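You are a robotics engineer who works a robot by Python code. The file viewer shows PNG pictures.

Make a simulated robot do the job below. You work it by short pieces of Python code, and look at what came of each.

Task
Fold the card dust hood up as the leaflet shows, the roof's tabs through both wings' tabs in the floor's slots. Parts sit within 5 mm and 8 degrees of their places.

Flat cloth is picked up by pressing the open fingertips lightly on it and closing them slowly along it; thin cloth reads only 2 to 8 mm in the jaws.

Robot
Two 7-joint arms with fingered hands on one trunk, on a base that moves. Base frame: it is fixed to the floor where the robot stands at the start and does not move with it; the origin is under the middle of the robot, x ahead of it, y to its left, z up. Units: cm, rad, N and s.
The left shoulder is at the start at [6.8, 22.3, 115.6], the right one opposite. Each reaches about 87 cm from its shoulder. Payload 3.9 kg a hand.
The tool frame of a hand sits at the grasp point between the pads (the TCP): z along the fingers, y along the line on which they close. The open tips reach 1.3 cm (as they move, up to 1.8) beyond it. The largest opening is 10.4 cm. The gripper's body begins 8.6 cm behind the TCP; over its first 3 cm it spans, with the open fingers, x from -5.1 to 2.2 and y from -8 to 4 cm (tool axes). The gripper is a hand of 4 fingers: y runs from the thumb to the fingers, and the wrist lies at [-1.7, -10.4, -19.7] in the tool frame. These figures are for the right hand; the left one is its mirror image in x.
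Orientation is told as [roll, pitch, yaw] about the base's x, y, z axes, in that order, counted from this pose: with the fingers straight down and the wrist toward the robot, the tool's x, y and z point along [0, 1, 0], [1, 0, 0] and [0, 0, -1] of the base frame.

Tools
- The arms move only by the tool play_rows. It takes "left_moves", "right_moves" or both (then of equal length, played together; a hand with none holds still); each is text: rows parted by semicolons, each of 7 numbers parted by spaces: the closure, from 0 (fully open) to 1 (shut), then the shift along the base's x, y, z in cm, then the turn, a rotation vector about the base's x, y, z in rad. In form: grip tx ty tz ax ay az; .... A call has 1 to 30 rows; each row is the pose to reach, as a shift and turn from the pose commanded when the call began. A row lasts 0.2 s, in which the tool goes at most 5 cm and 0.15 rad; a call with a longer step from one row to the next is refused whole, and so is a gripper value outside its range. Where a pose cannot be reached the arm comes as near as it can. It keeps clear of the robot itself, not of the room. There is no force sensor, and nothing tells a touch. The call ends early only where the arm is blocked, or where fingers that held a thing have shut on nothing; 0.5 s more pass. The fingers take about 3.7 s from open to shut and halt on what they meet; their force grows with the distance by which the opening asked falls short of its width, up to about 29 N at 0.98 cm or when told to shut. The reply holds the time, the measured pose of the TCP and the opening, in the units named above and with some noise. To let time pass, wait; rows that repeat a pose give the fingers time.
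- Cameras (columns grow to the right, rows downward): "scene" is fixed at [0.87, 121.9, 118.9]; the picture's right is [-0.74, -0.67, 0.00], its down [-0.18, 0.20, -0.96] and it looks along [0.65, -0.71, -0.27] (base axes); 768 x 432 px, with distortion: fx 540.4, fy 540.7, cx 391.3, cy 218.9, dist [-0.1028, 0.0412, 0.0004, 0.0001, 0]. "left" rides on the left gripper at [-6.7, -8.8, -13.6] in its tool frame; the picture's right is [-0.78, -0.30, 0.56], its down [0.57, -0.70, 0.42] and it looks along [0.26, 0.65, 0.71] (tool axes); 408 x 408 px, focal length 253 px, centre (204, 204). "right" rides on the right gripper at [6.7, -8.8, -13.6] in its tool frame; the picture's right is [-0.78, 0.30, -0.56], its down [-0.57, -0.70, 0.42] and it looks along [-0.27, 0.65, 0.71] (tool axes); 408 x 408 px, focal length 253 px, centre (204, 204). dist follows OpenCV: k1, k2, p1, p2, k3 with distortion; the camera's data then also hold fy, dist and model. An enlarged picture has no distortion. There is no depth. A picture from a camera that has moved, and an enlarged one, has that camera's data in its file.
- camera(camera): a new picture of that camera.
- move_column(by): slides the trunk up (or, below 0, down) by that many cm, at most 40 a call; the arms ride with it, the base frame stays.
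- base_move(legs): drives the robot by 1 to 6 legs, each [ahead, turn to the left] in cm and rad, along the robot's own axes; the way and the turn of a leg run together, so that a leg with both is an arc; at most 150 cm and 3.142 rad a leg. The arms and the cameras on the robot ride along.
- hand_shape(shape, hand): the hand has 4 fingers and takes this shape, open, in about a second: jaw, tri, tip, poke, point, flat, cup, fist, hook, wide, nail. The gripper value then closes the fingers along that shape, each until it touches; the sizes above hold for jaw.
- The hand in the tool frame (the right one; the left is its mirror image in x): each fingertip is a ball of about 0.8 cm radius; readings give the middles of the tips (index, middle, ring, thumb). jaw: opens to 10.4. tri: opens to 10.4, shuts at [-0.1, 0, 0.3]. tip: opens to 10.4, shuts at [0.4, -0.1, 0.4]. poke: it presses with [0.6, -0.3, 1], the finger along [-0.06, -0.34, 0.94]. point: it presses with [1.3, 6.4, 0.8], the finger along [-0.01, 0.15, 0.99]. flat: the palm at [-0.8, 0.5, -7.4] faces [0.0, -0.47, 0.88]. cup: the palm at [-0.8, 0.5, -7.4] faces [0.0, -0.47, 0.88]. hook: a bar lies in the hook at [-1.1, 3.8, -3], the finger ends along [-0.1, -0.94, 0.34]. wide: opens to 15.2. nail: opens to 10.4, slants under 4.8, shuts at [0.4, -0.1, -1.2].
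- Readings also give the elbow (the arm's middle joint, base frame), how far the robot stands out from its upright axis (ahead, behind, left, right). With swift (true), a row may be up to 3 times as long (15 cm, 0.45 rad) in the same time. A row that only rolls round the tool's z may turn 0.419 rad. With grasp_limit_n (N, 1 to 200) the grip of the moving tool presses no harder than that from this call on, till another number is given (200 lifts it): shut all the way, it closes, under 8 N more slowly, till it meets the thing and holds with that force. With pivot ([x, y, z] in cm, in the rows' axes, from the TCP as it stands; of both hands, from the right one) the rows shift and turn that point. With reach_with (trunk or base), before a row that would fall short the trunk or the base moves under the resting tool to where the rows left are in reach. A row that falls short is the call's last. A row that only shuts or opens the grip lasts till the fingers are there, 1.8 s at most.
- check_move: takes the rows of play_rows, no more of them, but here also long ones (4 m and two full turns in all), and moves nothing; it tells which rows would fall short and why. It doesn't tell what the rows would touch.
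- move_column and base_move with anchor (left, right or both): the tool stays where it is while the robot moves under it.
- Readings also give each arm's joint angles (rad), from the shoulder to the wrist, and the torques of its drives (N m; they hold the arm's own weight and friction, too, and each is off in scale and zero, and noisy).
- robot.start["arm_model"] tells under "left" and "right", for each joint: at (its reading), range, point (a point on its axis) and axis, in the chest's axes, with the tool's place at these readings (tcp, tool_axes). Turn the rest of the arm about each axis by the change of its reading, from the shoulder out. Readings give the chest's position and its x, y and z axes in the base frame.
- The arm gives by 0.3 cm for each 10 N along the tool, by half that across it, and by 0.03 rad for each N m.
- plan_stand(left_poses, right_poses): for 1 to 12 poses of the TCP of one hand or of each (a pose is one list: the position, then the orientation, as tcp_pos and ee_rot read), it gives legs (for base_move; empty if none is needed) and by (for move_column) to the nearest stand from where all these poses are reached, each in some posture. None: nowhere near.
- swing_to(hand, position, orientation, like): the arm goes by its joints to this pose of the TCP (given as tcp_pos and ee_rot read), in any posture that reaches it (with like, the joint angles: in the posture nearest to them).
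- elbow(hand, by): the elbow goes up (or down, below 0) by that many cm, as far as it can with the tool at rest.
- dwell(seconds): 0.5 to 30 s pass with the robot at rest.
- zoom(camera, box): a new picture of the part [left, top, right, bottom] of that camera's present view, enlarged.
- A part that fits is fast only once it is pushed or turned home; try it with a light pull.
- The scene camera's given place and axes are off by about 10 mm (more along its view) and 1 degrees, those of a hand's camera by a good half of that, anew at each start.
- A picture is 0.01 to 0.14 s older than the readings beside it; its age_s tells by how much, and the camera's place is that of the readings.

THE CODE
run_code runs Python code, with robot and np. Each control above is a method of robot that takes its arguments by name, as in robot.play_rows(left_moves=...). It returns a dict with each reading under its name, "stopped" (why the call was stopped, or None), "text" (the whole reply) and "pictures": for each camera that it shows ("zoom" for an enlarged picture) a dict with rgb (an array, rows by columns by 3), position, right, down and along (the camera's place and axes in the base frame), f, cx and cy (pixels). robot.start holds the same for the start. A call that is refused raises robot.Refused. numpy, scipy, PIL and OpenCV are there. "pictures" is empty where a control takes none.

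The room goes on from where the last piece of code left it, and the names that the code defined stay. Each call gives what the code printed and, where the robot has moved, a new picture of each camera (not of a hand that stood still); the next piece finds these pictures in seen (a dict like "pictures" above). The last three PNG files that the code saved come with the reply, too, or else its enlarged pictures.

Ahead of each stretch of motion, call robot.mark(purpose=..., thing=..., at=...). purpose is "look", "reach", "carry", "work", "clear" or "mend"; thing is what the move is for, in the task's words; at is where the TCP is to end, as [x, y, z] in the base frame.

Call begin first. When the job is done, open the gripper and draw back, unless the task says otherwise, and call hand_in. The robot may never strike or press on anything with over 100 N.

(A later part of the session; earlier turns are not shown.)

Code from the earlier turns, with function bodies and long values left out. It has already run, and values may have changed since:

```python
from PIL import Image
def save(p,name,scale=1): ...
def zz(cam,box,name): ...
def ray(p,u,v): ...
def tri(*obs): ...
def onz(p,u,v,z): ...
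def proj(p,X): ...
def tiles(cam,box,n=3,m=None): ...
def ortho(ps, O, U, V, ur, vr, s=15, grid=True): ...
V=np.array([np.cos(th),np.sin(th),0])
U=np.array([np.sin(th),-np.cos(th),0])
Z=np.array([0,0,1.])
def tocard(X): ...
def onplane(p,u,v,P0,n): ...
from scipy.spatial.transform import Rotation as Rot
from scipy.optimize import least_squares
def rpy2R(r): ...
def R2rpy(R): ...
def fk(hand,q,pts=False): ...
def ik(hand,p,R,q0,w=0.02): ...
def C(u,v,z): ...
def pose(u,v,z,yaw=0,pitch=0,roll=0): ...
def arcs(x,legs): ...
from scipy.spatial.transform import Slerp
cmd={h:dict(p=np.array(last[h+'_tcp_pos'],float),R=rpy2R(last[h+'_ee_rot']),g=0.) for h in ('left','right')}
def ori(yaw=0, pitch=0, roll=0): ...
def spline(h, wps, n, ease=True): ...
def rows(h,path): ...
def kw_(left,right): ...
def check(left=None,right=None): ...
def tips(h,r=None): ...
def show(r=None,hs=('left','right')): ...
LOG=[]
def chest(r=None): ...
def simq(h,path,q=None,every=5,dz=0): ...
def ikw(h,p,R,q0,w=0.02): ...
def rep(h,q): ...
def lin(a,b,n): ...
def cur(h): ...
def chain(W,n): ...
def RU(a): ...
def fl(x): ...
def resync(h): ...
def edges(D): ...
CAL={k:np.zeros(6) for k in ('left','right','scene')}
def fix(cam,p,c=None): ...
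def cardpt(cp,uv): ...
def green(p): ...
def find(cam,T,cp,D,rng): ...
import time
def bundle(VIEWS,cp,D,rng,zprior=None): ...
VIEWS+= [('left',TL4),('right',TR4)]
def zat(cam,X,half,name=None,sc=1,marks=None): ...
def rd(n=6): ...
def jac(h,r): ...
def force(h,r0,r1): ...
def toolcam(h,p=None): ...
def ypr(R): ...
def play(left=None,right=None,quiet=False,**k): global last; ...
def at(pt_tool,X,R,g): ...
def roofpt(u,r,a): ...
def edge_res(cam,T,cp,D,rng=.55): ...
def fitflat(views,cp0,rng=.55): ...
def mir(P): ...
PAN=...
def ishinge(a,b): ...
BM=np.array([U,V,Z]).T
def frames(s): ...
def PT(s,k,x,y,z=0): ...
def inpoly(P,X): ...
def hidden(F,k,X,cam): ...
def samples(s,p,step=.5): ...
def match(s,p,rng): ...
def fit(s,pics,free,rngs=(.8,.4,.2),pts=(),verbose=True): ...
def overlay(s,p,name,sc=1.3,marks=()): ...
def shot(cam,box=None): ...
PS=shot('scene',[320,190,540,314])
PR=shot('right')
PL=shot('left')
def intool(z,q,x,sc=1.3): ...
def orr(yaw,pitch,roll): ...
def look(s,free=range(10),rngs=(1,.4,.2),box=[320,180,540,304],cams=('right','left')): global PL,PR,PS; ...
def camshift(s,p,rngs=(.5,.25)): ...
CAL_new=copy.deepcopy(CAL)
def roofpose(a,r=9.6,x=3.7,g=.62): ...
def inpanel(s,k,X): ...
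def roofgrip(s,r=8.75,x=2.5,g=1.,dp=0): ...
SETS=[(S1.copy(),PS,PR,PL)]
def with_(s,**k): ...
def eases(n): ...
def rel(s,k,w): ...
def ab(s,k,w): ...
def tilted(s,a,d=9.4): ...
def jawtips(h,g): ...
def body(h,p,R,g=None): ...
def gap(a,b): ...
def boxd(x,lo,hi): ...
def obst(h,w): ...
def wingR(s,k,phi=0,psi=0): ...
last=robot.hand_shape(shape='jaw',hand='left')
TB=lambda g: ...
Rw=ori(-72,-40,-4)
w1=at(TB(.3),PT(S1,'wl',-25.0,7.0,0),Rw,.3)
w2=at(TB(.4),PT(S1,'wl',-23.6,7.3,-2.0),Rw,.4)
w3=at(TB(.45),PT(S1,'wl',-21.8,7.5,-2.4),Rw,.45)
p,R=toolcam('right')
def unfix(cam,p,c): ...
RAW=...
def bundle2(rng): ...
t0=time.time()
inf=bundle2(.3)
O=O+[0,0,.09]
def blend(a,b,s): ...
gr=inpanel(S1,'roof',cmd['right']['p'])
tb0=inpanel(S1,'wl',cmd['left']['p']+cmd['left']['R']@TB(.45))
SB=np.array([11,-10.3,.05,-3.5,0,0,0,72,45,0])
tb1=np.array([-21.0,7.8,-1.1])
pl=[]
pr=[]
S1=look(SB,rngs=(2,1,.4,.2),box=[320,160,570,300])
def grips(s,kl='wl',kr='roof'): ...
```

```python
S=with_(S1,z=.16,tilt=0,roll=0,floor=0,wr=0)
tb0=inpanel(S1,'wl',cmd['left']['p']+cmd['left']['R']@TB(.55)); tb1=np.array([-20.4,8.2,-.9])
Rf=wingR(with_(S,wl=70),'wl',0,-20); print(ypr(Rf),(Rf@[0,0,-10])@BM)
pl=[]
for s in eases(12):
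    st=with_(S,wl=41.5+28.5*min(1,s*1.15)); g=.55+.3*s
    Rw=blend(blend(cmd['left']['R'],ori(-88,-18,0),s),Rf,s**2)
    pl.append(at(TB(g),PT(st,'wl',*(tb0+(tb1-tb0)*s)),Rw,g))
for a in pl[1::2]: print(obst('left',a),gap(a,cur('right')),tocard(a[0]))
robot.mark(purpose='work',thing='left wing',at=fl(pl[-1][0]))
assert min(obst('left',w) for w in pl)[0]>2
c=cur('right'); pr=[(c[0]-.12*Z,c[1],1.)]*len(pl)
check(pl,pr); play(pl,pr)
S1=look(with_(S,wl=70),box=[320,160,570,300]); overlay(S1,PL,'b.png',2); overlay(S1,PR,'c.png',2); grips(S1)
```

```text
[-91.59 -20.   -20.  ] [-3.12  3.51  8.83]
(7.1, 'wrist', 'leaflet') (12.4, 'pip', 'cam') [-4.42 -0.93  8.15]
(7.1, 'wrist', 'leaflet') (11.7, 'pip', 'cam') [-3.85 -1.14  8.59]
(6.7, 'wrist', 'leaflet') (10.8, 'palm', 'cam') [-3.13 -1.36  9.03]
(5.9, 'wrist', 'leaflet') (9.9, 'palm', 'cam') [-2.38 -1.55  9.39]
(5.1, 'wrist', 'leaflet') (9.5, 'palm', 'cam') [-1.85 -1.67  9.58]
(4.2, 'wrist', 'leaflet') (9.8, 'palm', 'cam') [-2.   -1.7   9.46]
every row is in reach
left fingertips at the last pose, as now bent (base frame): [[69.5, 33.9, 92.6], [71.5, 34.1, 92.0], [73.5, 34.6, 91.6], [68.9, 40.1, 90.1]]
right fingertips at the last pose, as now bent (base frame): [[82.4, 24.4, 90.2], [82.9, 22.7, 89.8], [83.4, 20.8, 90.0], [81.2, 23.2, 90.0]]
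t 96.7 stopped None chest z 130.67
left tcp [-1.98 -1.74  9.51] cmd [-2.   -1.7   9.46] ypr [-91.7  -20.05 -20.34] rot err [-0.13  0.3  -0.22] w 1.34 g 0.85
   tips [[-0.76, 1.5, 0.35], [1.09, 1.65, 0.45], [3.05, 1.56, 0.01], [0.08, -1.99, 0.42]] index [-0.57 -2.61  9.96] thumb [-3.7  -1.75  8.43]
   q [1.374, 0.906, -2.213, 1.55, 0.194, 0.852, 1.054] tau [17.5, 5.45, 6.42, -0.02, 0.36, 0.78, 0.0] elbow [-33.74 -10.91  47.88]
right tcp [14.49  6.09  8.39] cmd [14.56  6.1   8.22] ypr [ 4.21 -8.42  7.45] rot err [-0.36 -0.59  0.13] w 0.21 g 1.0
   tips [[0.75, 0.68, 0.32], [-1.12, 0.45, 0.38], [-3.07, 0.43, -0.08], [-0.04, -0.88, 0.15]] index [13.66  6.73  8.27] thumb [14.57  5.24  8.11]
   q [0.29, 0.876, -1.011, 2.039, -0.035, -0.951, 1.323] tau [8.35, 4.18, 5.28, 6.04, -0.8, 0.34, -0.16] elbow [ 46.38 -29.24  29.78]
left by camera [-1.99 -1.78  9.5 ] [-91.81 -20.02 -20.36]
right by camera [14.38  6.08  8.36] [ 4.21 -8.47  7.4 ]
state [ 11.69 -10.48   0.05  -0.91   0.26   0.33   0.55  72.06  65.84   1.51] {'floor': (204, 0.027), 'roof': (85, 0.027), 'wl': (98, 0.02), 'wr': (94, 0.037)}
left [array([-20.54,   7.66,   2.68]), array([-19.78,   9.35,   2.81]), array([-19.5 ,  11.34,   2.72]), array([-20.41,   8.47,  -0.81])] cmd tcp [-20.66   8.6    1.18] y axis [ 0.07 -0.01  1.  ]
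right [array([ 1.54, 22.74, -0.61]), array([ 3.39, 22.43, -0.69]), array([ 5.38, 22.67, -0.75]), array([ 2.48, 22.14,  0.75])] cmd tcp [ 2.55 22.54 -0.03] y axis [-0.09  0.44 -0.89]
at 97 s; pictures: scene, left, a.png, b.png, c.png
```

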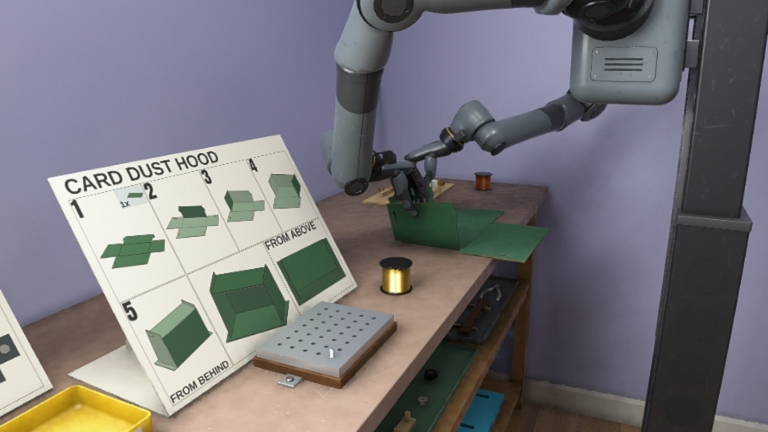

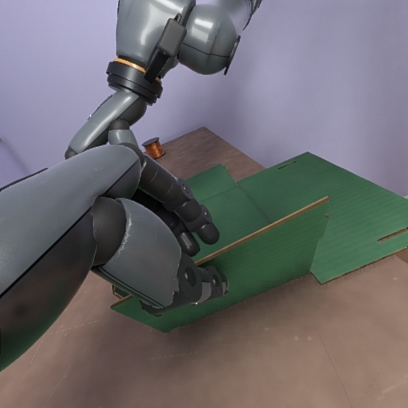

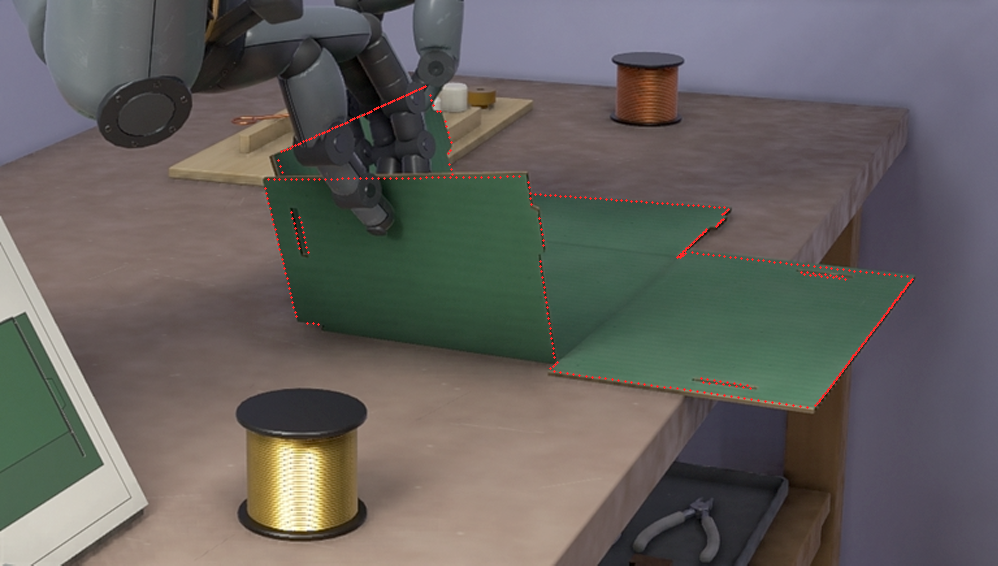

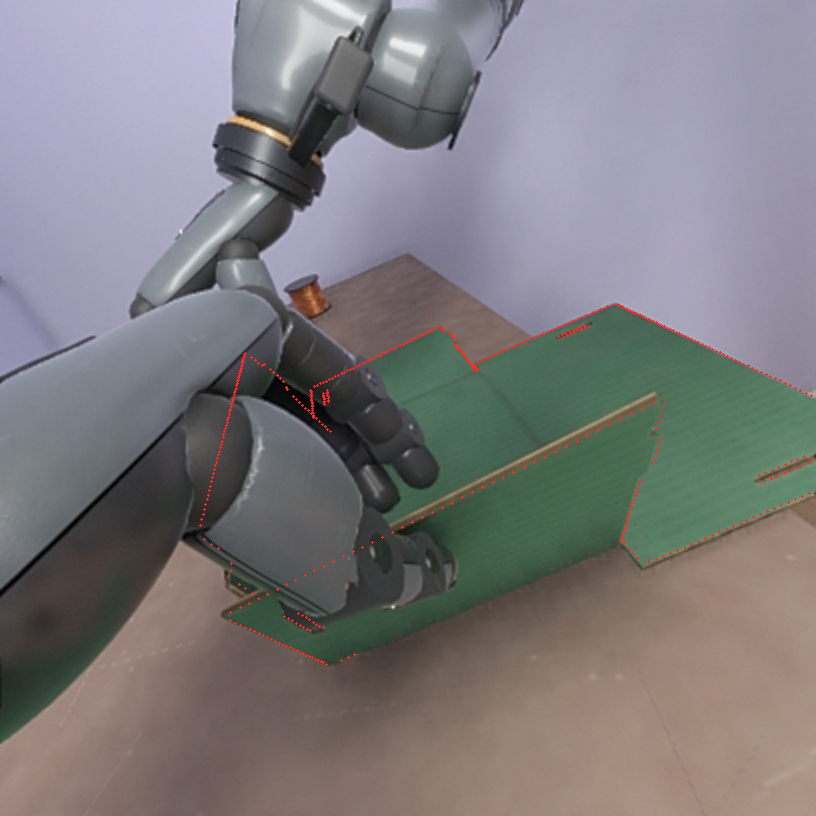

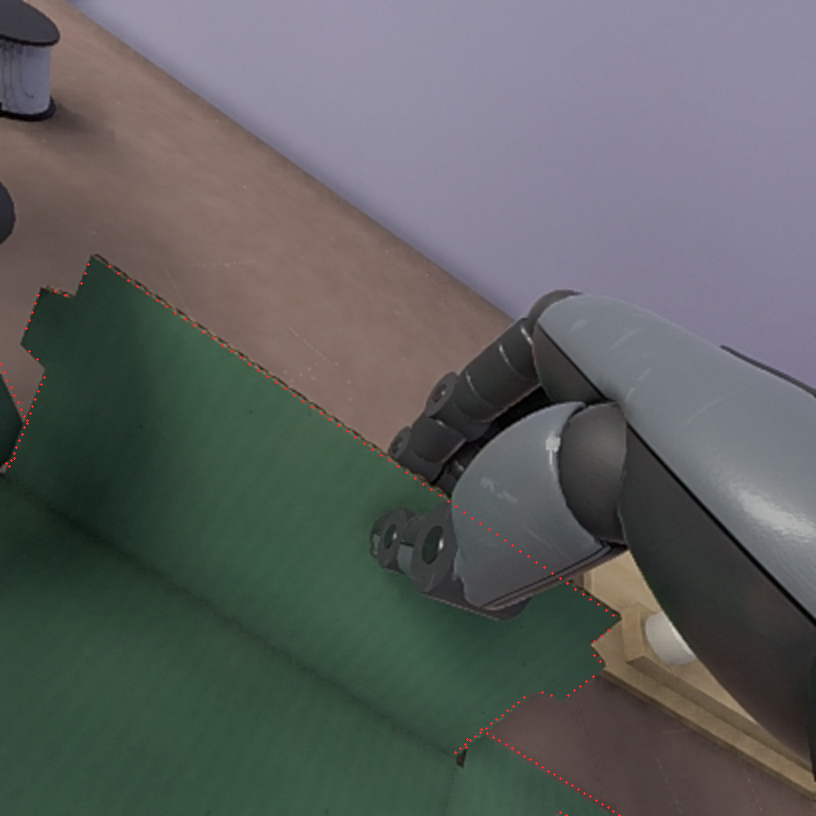

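```python
def addset(s): RAW.append(dict(s=s.copy(),free=list(range(10)),v=[(c,[unfix(c,p,CAL[c])]) for c,p in (('scene',PS),('right',PR),('left',PL))]))
addset(S1)
S=with_(S1,z=.16,tilt=0,roll=0,floor=0,wr=0)
c=cur('left'); robot.mark(purpose='work',thing='left wing',at=fl(PT(with_(S,wl=78),'wl',-20.6,8.6,0)))
play([(c[0],c[1],1.)]*2,grasp_limit_n=20,quiet=True)
S1=look(with_(S1,wl=72),box=[320,160,570,300]); grips(S1)
S=with_(S1,z=.16,tilt=0,roll=0,floor=0,wr=0)
gl=inpanel(S,'wl',cmd['left']['p']); gr=inpanel(S,'roof',cmd['right']['p']); print(gl,gr)
gl1=np.array([gl[0]+.2,gl[1],gl[2]]); gr1=np.array([gr[0],gr[1]+.08,gr[2]])
pl=[];pr=[]
for s in eases(10):
    st=with_(S,wl=S[8]+(77-S[8])*s,roof=S[7]+(90-S[7])*s)
    pl.append((PT(st,'wl',*(gl+(gl1-gl)*min(1,4*s))),blend(cmd['left']['R'],wingR(with_(S,wl=79),'wl',0,-20),s),1.))
    pr.append((PT(st,'roof',*(gr+(gr1-gr)*s)),blend(cmd['right']['R'],ori(2,-12,8),s),1.))
print(gap(pl[-1],pr[-1])); check(pl,pr); play(pl,pr)
S1=look(st,box=[320,160,570,300]); overlay(S1,PL,'b.png',2); overlay(S1,PR,'c.png',2); grips(S1)
```

```text
left by camera [-1.94 -1.78  9.48] [-91.85 -20.08 -20.31]
right by camera [14.41  6.1   8.37] [ 4.21 -8.47  7.4 ]
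state [ 11.69 -10.48   0.08  -0.9    0.17   0.4    0.4   72.13  70.04   0.87] {'floor': (201, 0.026), 'roof': (80, 0.022), 'wl': (97, 0.025), 'wr': (96, 0.06)}
left [array([-20.69,   7.71,   0.69]), array([-20.05,   9.52,   0.82]), array([-19.55,  11.27,   0.74]), array([-20.49,   8.46,  -0.73])] cmd tcp [-20.69   8.59   0.45] y axis [-0.01 -0.01  1.  ]
right [array([ 1.56, 22.74, -0.62]), array([ 3.41, 22.43, -0.7 ]), array([ 5.4 , 22.67, -0.75]), array([ 2.5 , 22.14,  0.74])] cmd tcp [ 2.55 22.53 -0.03] y axis [-0.09  0.44 -0.89]
[-20.71   8.56   0.52] [ 2.6  22.48 -0.02]
(9.2, 'palm', 'cam')
every row is in reach
left fingertips at the last pose, as now bent (base frame): [[69.4, 35.5, 91.7], [71.1, 35.8, 91.2], [72.9, 36.2, 90.6], [69.7, 37.0, 91.3]]
right fingertips at the last pose, as now bent (base frame): [[79.9, 23.7, 90.7], [80.4, 22.0, 90.4], [80.8, 20.1, 90.6], [78.7, 22.6, 90.4]]
t 100.6 stopped None chest z 130.61
left tcp [-0.84 -1.78  9.82] cmd [-0.81 -1.72  9.54] ypr [-90.96 -11.   -20.51] rot err [-0.13  0.48 -0.15] w 0.14 g 1.0
   tips [[-0.68, 0.15, 0.33], [1.18, 0.29, 0.24], [3.02, 0.27, 0.07], [0.0, -1.24, 0.2]] index [-0.7  -2.54  9.78] thumb [-2.03 -1.83  9.4 ]
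   q [1.468, 0.873, -2.248, 1.6, 0.106, 0.726, 1.236] tau [17.02, 5.18, 5.46, -0.35, 0.3, 0.52, 0.03] elbow [-32.14  -9.7   50.15]
right tcp [14.42  3.63  8.85] cmd [14.51  3.5   8.72] ypr [  2.26 -12.61   7.73] rot err [-0.05 -0.66  0.21] w 0.19 g 1.0
   tips [[0.69, 0.61, 0.34], [-1.16, 0.42, 0.41], [-2.94, 0.44, -0.12], [-0.04, -0.88, 0.15]] index [13.66  4.25  8.74] thumb [14.47  2.81  8.51]
   q [0.176, 0.878, -1.0, 2.1, -0.229, -0.96, 1.403] tau [5.57, 4.04, 3.97, 7.1, -0.53, 0.34, -0.06] elbow [ 46.25 -31.75  28.77]
left by camera [-0.82 -1.79  9.81] [-90.99 -11.02 -20.52]
right by camera [14.42  3.84  9.01] [  2.28 -12.7    7.68]
state [ 11.7  -10.52   0.14  -1.11   0.29   0.12   0.31  86.99  76.56   0.5 ] {'floor': (205, 0.016), 'roof': (68, 0.014), 'wl': (111, 0.021), 'wr': (117, 0.054)}
left [array([-20.67,   7.79,   0.72]), array([-20.09,   9.56,   0.83]), array([-19.59,  11.34,   0.78]), array([-20.6 ,   8.46,  -0.68])] cmd tcp [-20.47   8.61   0.52] y axis [0.04 0.   1.  ]
right [array([ 1.65, 22.74, -0.6 ]), array([ 3.48, 22.39, -0.61]), array([ 5.32, 22.68, -0.66]), array([ 2.49, 22.43,  0.81])] cmd tcp [ 2.52 22.51  0.33] y axis [-0.06  0.27 -0.96]
at 101 s; pictures: scene, right, left, a.png, b.png, c.png
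```

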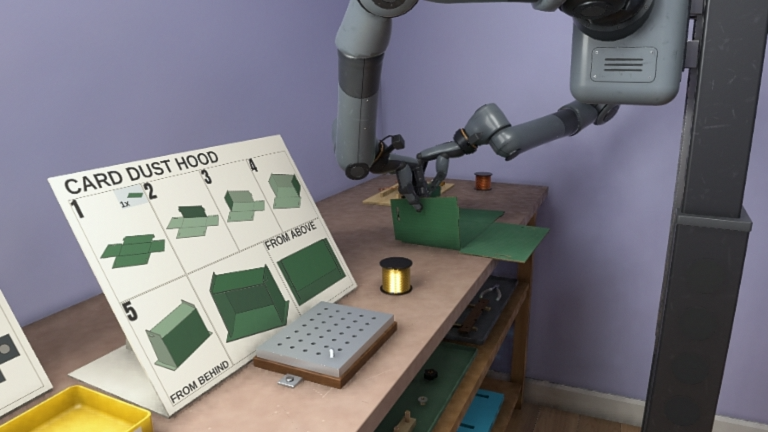

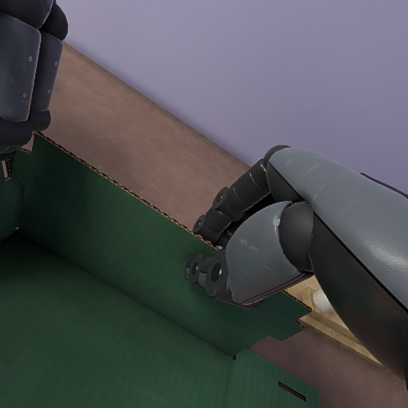

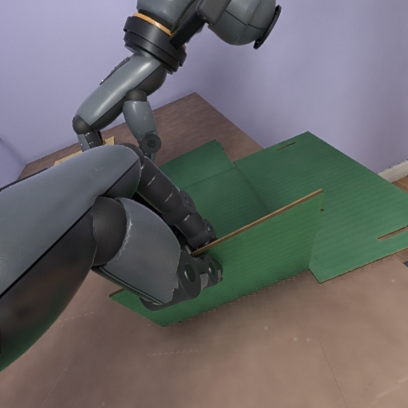

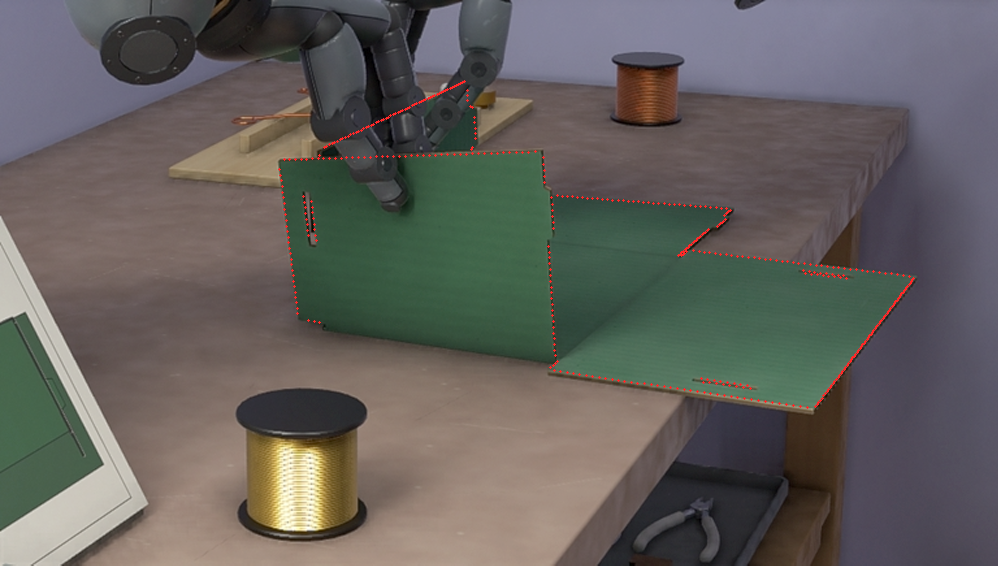

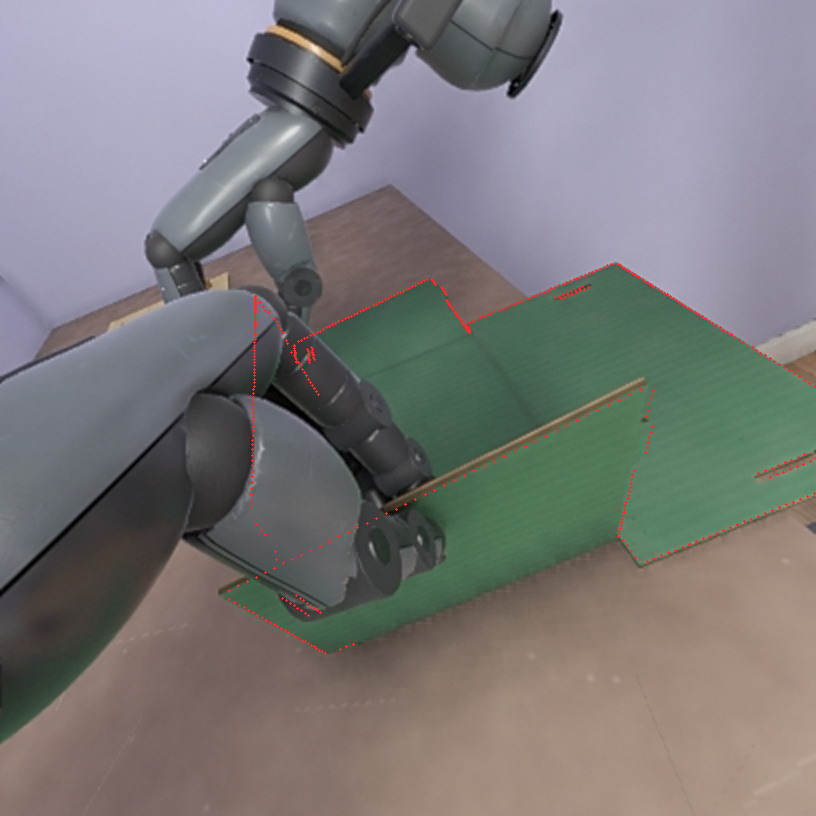

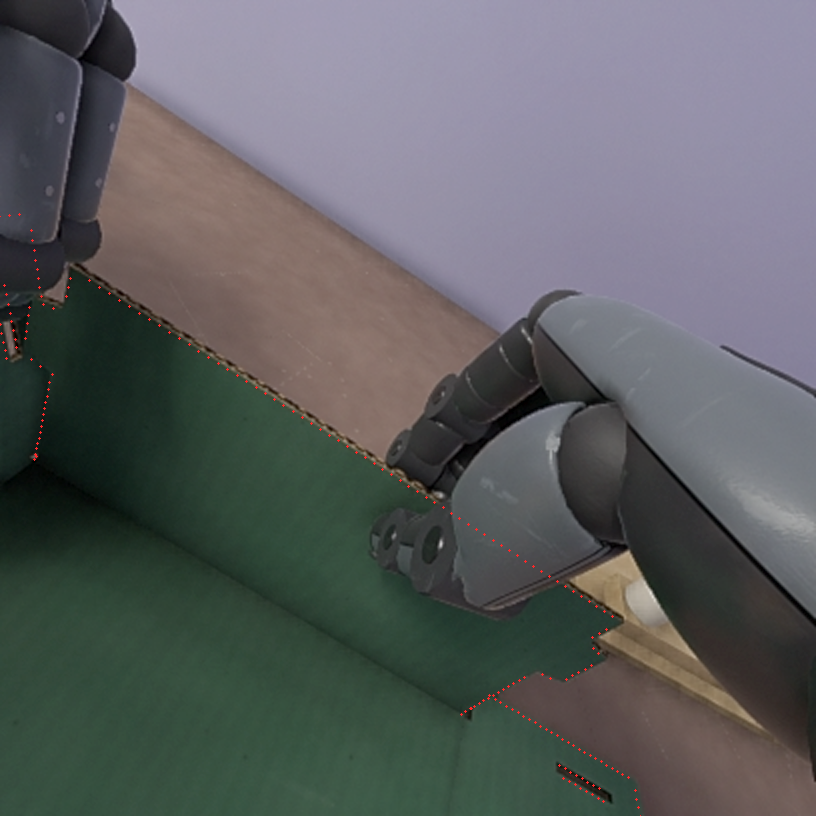

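```python
addset(S1)
def nudge(h,du=0,dv=0,dz=0,n=3,R=None,g=None):
    c=cur(h); return lin(c,(c[0]+du*U+dv*V+dz*Z,c[1] if R is None else R,c[2] if g is None else g),n)
play(nudge('left',.35,0,.1),nudge('right',0,-.48,.05),quiet=True)
def closeL(s):
    X=PT(s,'roof',-11.5,21,0)
    z1=zat('scene',X,16,'b.png',1.3); z2=zat('right',X,34,'c.png',2)
    im=np.array(Image.open('c.png')).astype(float); Image.fromarray(np.clip(im*1.8,0,255).astype(np.uint8)).save('c.png')
    return z1,z2
S1=look(with_(S1,roof=90,wl=79),box=[320,160,570,300]); z1,z2=closeL(S1)
fit(with_(S1,z=.15,tilt=0,roll=0,floor=0,wr=0),[PS,z1],[0,1,3,7,8],rngs=(.3,.15))
```

```text
left by camera [-0.48 -1.75  9.89] [-90.92 -11.1  -20.5 ]
right by camera [14.38  3.25  9.02] [  2.3  -12.76   7.68]
state [ 11.78 -10.58   0.13  -1.28  -0.03   0.09  -0.18  90.23  78.47   0.6 ] {'floor': (200, 0.015), 'roof': (66, 0.016), 'wl': (111, 0.016), 'wr': (117, 0.02)}
state [ 11.74 -10.62   0.15  -1.44   0.     0.     0.    89.93  78.44   0.  ] {'floor': (104, 0.013), 'roof': (13, 0.049), 'wl': (96, 0.011), 'wr': (40, 0.07)}
at 102 s; pictures: scene, right, left, a.png, b.png, c.png
```

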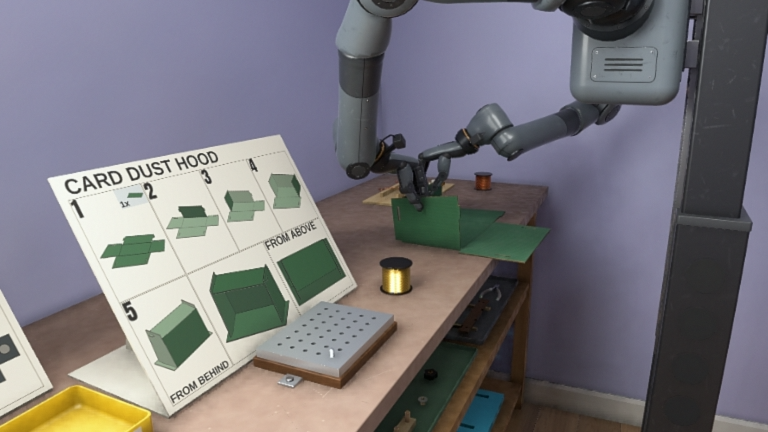

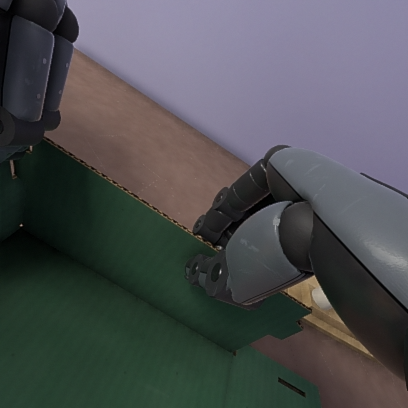

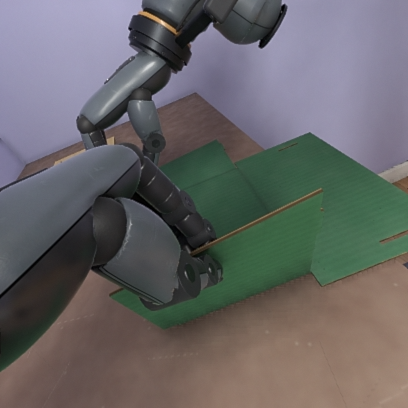

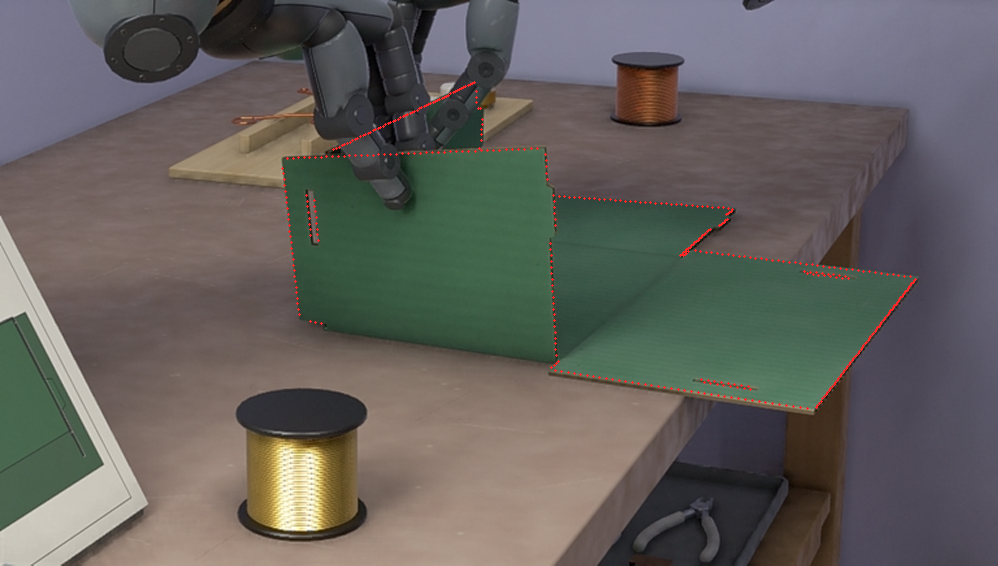

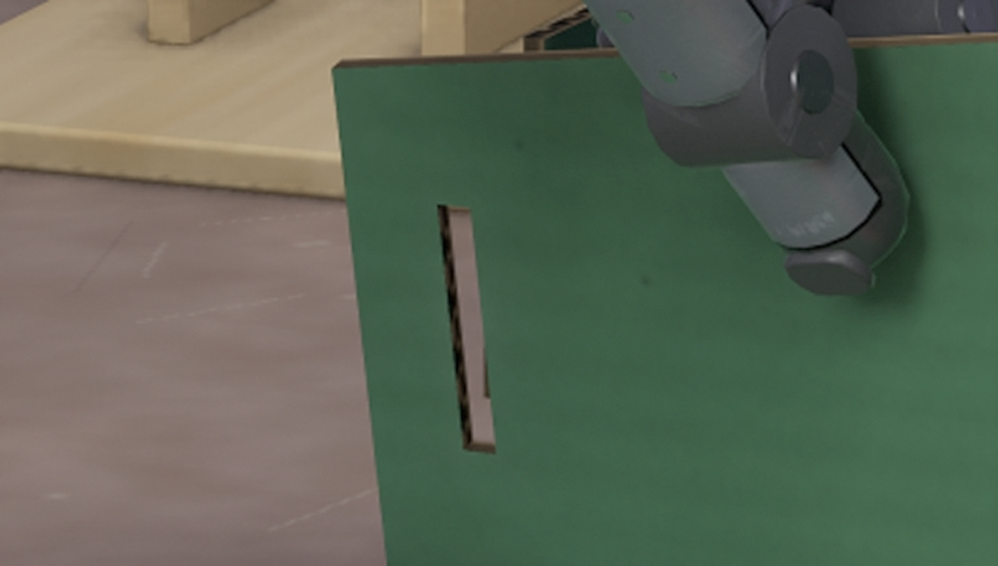

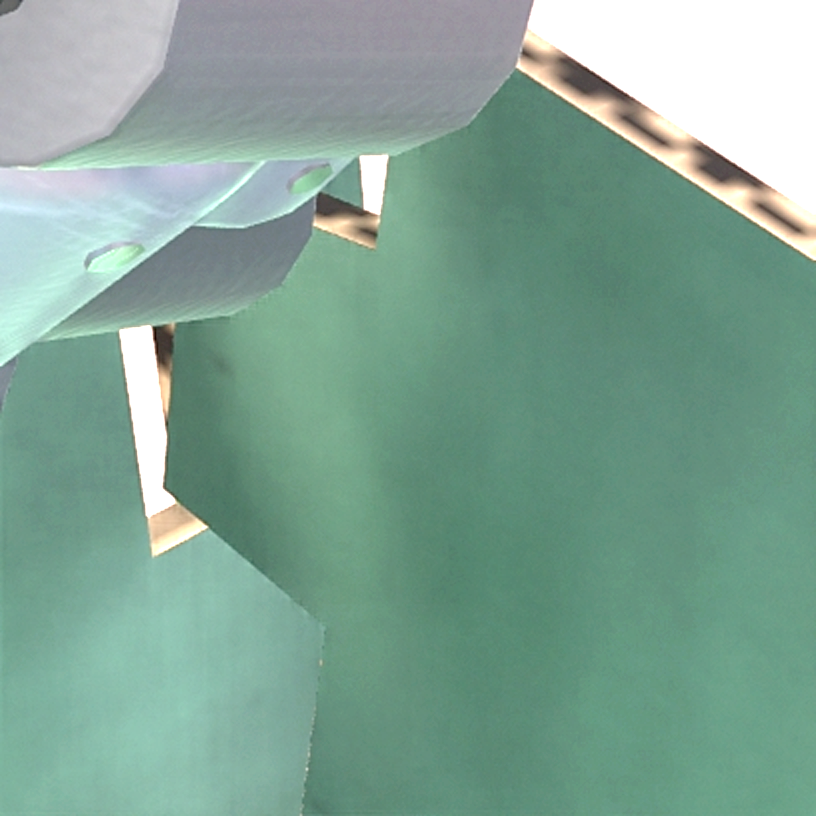

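```python
def res(x):
    s=with_(S1,roof=x[0],wl=x[1])
    a=(proj(z2,PT(s,'roof',-11.92,19.8,.15))-proj(z2,PT(s,'wl',-16.3,13.78,.15)))*2-(np.array([165,488])-[153,557])
    b=(proj(z1,PT(s,'roof',-11.92,19.8,-.15))-proj(z1,PT(s,'wl',-16.3,13.78,-.15)))*1.3-(np.array([484,396])-[495,453])
    return np.r_[a/2,b]*[1,.3,1,.3]
o=least_squares(res,[90,78.5]); print(o.x,o.fun)
```

```text
[90.63 78.12] [-0.08  0.53 -0.15 -0.51]
at 102 s; pictures: none, as the robot has not moved
```

```python
robot.mark(purpose='work',thing='left wing',at=fl(cmd['left']['p']+2*U))
pr=nudge('right',0,.08,0,2); pr+=[pr[-1]]*3
play([cur('left')]+nudge('left',.8,0,.12,4),pr,quiet=True)
S1=look(with_(S1,roof=90,wl=82),box=[320,160,570,300]); z1,z2=closeL(S1)
```

```text
left by camera [ 0.31 -1.81  9.95] [-90.99 -11.01 -20.44]
right by camera [14.46  3.25  9.04] [  2.23 -12.68   7.69]
state [ 11.7  -10.66   0.11  -1.89   0.1    0.11   0.03  89.54  82.93   0.59] {'floor': (195, 0.018), 'roof': (63, 0.014), 'wl': (106, 0.015), 'wr': (117, 0.027)}
at 103 s; pictures: scene, left, a.png, b.png, c.png
```

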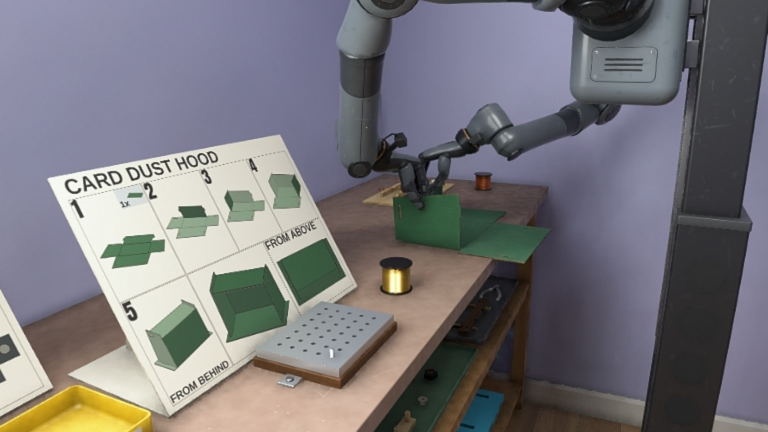

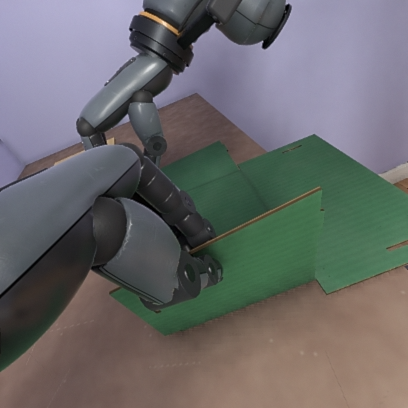

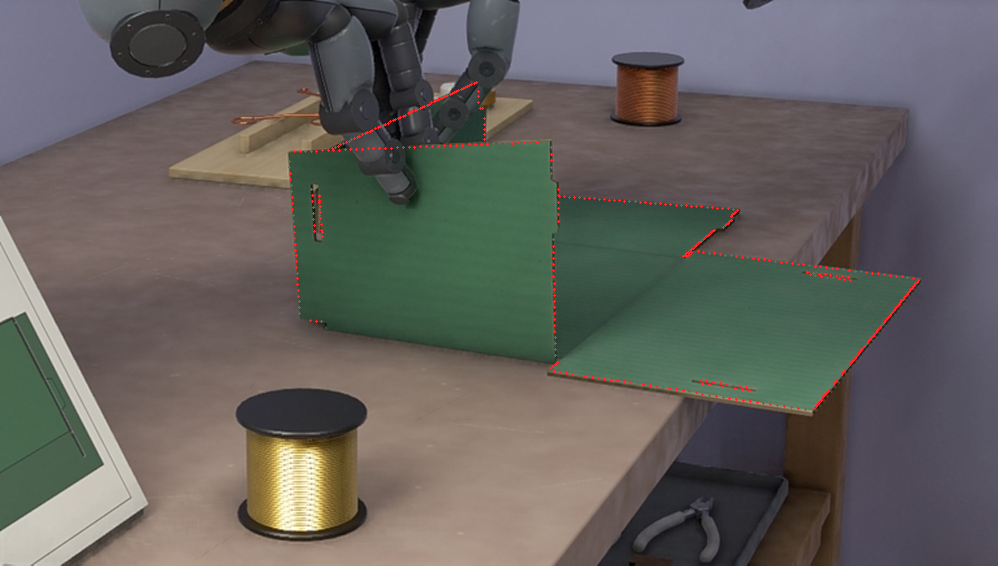

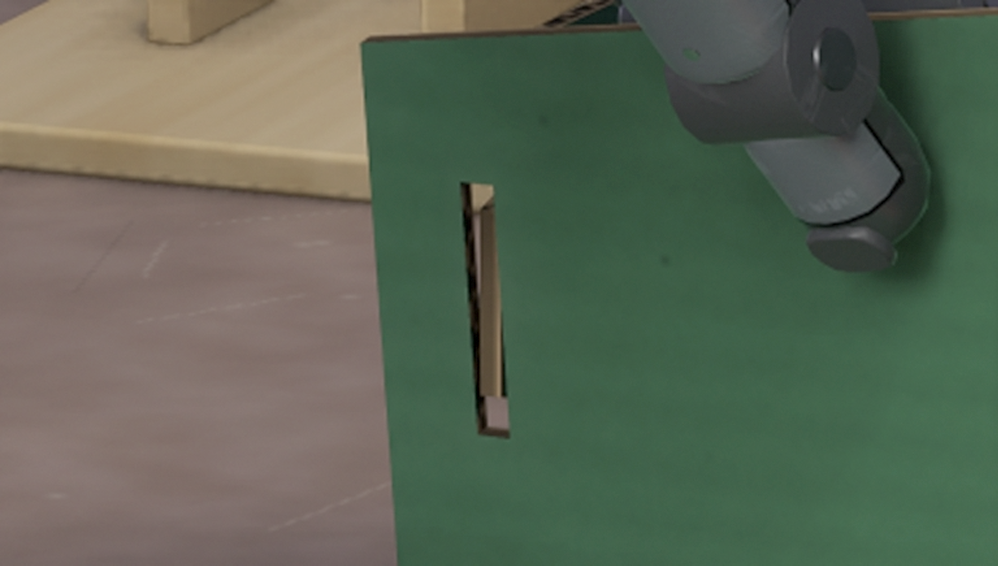

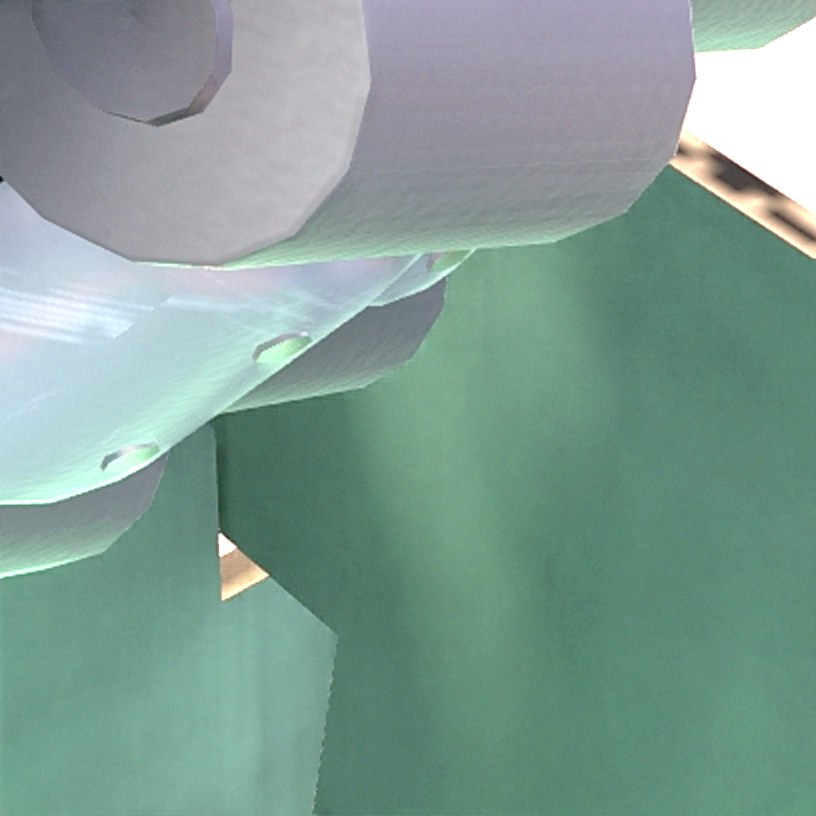

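```python
addset(S1)
play(nudge('left',1.6,-.04,.06,6,R=wingR(with_(S1,wl=88),'wl',0,-20))); print(force('left',LOG[-2],LOG[-1]),force('right',LOG[-2],LOG[-1]))
S1=look(with_(S1,roof=90,wl=90),box=[320,160,570,300]); z1,z2=closeL(S1); grips(S1)
```

```text
t 104.4 stopped None chest z 130.62
left tcp [ 1.89 -1.88  9.88] cmd [ 1.94 -1.76  9.82] ypr [-91.76  -1.6  -20.23] rot err [0.19 0.38 0.12] w 0.12 g 1.0
   tips [[-0.68, 0.09, 0.31], [1.07, 0.24, 0.03], [2.92, 0.27, -0.02], [0.0, -1.24, 0.2]] index [ 1.96 -2.62  9.83] thumb [ 0.65 -1.91  9.66]
   q [1.604, 0.742, -2.325, 1.606, 0.072, 0.639, 1.421] tau [18.51, 2.81, 8.57, -1.34, 1.01, 0.07, 0.01] elbow [-28.11  -8.09  52.77]
right tcp [14.69  3.34  8.79] cmd [14.51  3.1   8.77] ypr [  2.15 -12.49   7.62] rot err [-0.2  -0.58  0.07] w 0.13 g 1.0
   tips [[0.69, 0.61, 0.34], [-1.05, 0.46, 0.34], [-3.01, 0.24, -0.24], [-0.04, -0.88, 0.15]] index [13.94  3.96  8.68] thumb [14.74  2.52  8.45]
   q [0.162, 0.885, -0.998, 2.112, -0.237, -0.963, 1.405] tau [7.13, 1.43, 3.67, 9.37, -0.58, 1.48, 0.12] elbow [ 46.56 -32.33  28.84]
left by camera [ 1.74 -1.88  9.97] [-91.89  -1.68 -20.37]
right by camera [14.59  3.31  8.92] [  2.32 -12.58   7.54]
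[-4.33 -1.87 -1.64] [2.91 1.39 0.2 ]
state [ 11.82 -10.67   0.13  -1.64  -0.02   0.14  -0.15  89.98  90.42   0.19] {'floor': (200, 0.02), 'roof': (58, 0.018), 'wl': (97, 0.012), 'wr': (115, 0.028)}
left [array([-20.77,   7.75,   0.66]), array([-20.43,   9.49,   0.83]), array([-19.83,  11.24,   0.89]), array([-20.58,   8.43,  -0.66])] cmd tcp [-20.68   8.62   0.78] y axis [-0.04 -0.    1.  ]
right [array([ 1.57, 22.69, -0.64]), array([ 3.3 , 22.44, -0.66]), array([ 5.33, 22.71, -0.52]), array([ 2.42, 22.46,  0.78])] cmd tcp [ 2.27 22.65  0.16] y axis [-0.07  0.22 -0.97]
at 104 s; pictures: scene, left, a.png, b.png, c.png
```

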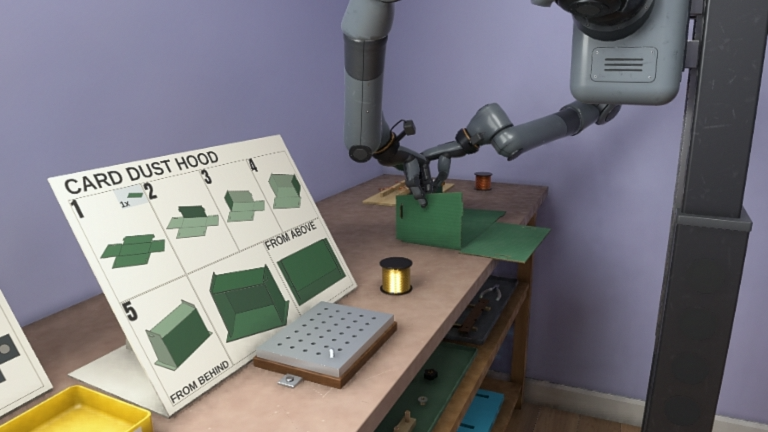

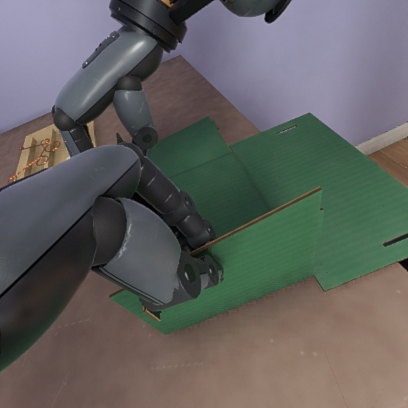

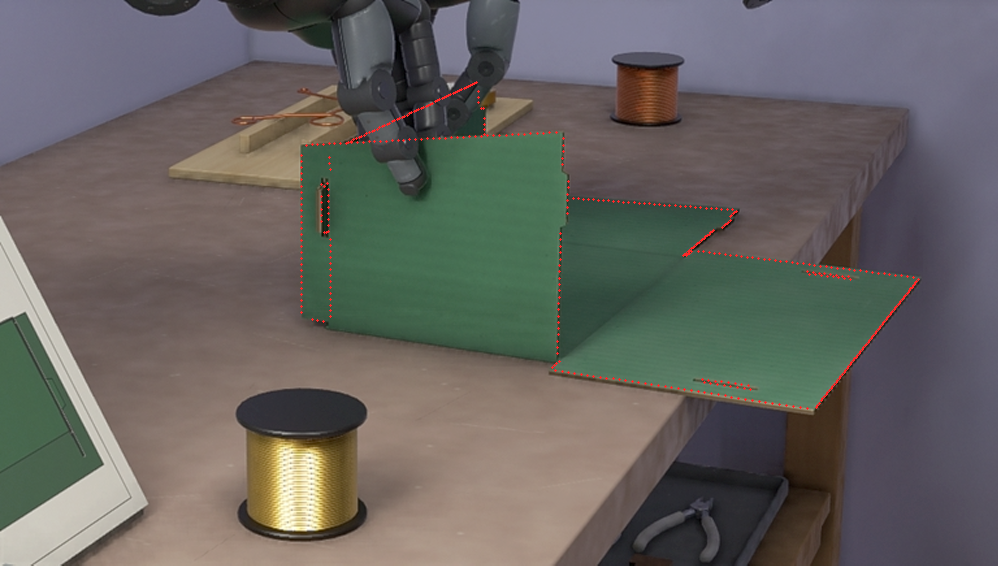

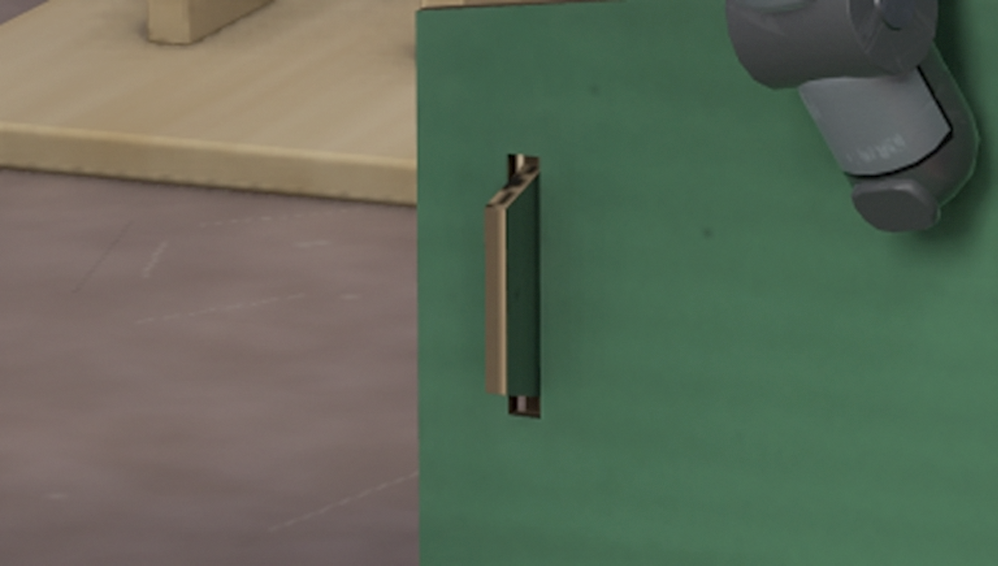

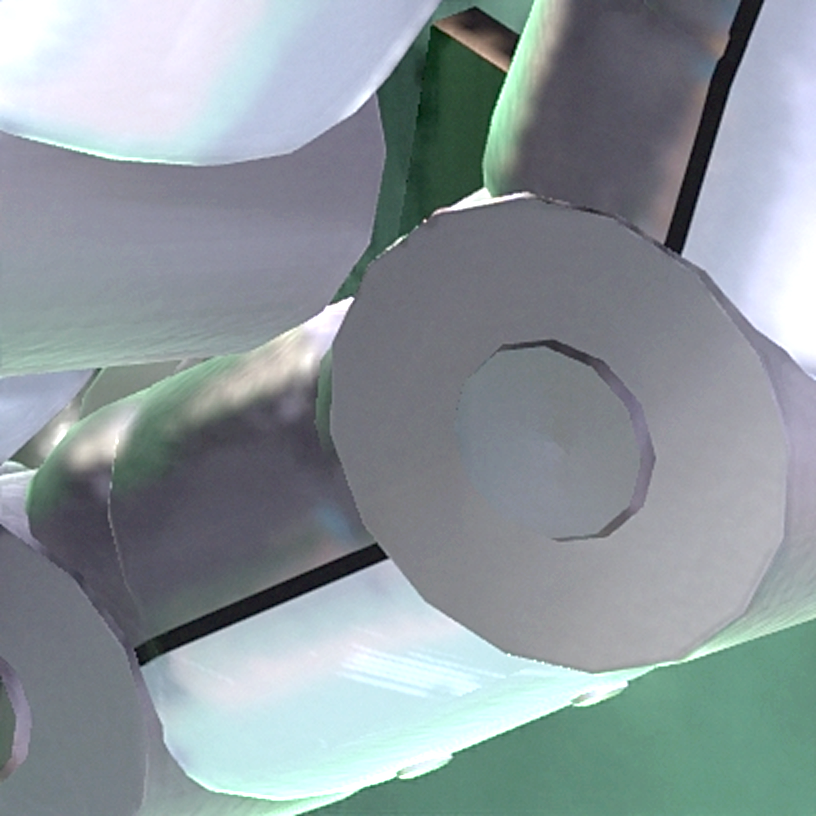

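```python
addset(S1)
c=cur('left'); pl=[(c[0],c[1],.84)]*3; pr=nudge('right',0,.15,0,3)
play(pl,pr)
S1=look(with_(S1,roof=90,wl=89),box=[320,160,570,300]); z1=zat('scene',PT(S1,'roof',-11.5,21,0),16,'b.png',1.3); grips(S1)
```

```text
t 106.1 stopped None chest z 130.62
left tcp [ 1.98 -1.75  9.97] cmd [ 1.94 -1.76  9.82] ypr [-91.7   -1.83 -20.23] rot err [-0.03  0.33  0.18] w 1.68 g 0.84
   tips [[-0.75, 1.62, 0.41], [1.06, 1.58, 0.39], [3.12, 1.52, 0.0], [0.02, -1.92, 0.26]] index [ 3.58 -2.64  9.9 ] thumb [ 0.07 -1.76  9.66]
   q [1.602, 0.74, -2.321, 1.604, 0.075, 0.635, 1.419] tau [18.12, 4.93, 5.93, -1.02, 0.37, 0.71, 0.02] elbow [-27.87  -8.01  52.52]
right tcp [14.55  3.31  8.87] cmd [14.51  3.25  8.77] ypr [  2.09 -12.61   7.68] rot err [-0.11 -0.67  0.02] w 0.13 g 1.0
   tips [[0.69, 0.61, 0.34], [-1.05, 0.46, 0.34], [-3.01, 0.24, -0.24], [0.0, -1.02, 0.15]] index [13.8   3.93  8.76] thumb [14.57  2.35  8.5 ]
   q [0.166, 0.883, -0.998, 2.11, -0.234, -0.962, 1.403] tau [7.45, 4.46, 5.72, 7.48, -1.1, 0.46, -0.05] elbow [ 46.85 -32.16  28.88]
left by camera [ 1.88 -1.84  9.97] [-91.84  -1.94 -20.13]
right by camera [14.59  3.31  8.9 ] [  2.3  -12.4    7.68]
state [ 11.62 -10.64   0.13  -1.87  -0.05   0.16  -0.24  90.33  90.09   0.28] {'floor': (194, 0.015), 'roof': (56, 0.034), 'wl': (101, 0.013), 'wr': (114, 0.04)}
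left [array([-20.76,   7.63,   2.55]), array([-20.16,   9.34,   2.54]), array([-19.81,  11.4 ,   2.49]), array([-20.5 ,   8.4 ,  -0.98])] cmd tcp [-20.68   8.56   0.99] y axis [-0.04  0.    1.  ]
right [array([ 1.7 , 22.68, -0.68]), array([ 3.43, 22.42, -0.71]), array([ 5.47, 22.69, -0.58]), array([ 2.53, 22.43,  0.88])] cmd tcp [ 2.41 22.66 -0.03] y axis [-0.07  0.21 -0.98]
at 106 s; pictures: scene, left, a.png, b.png
```

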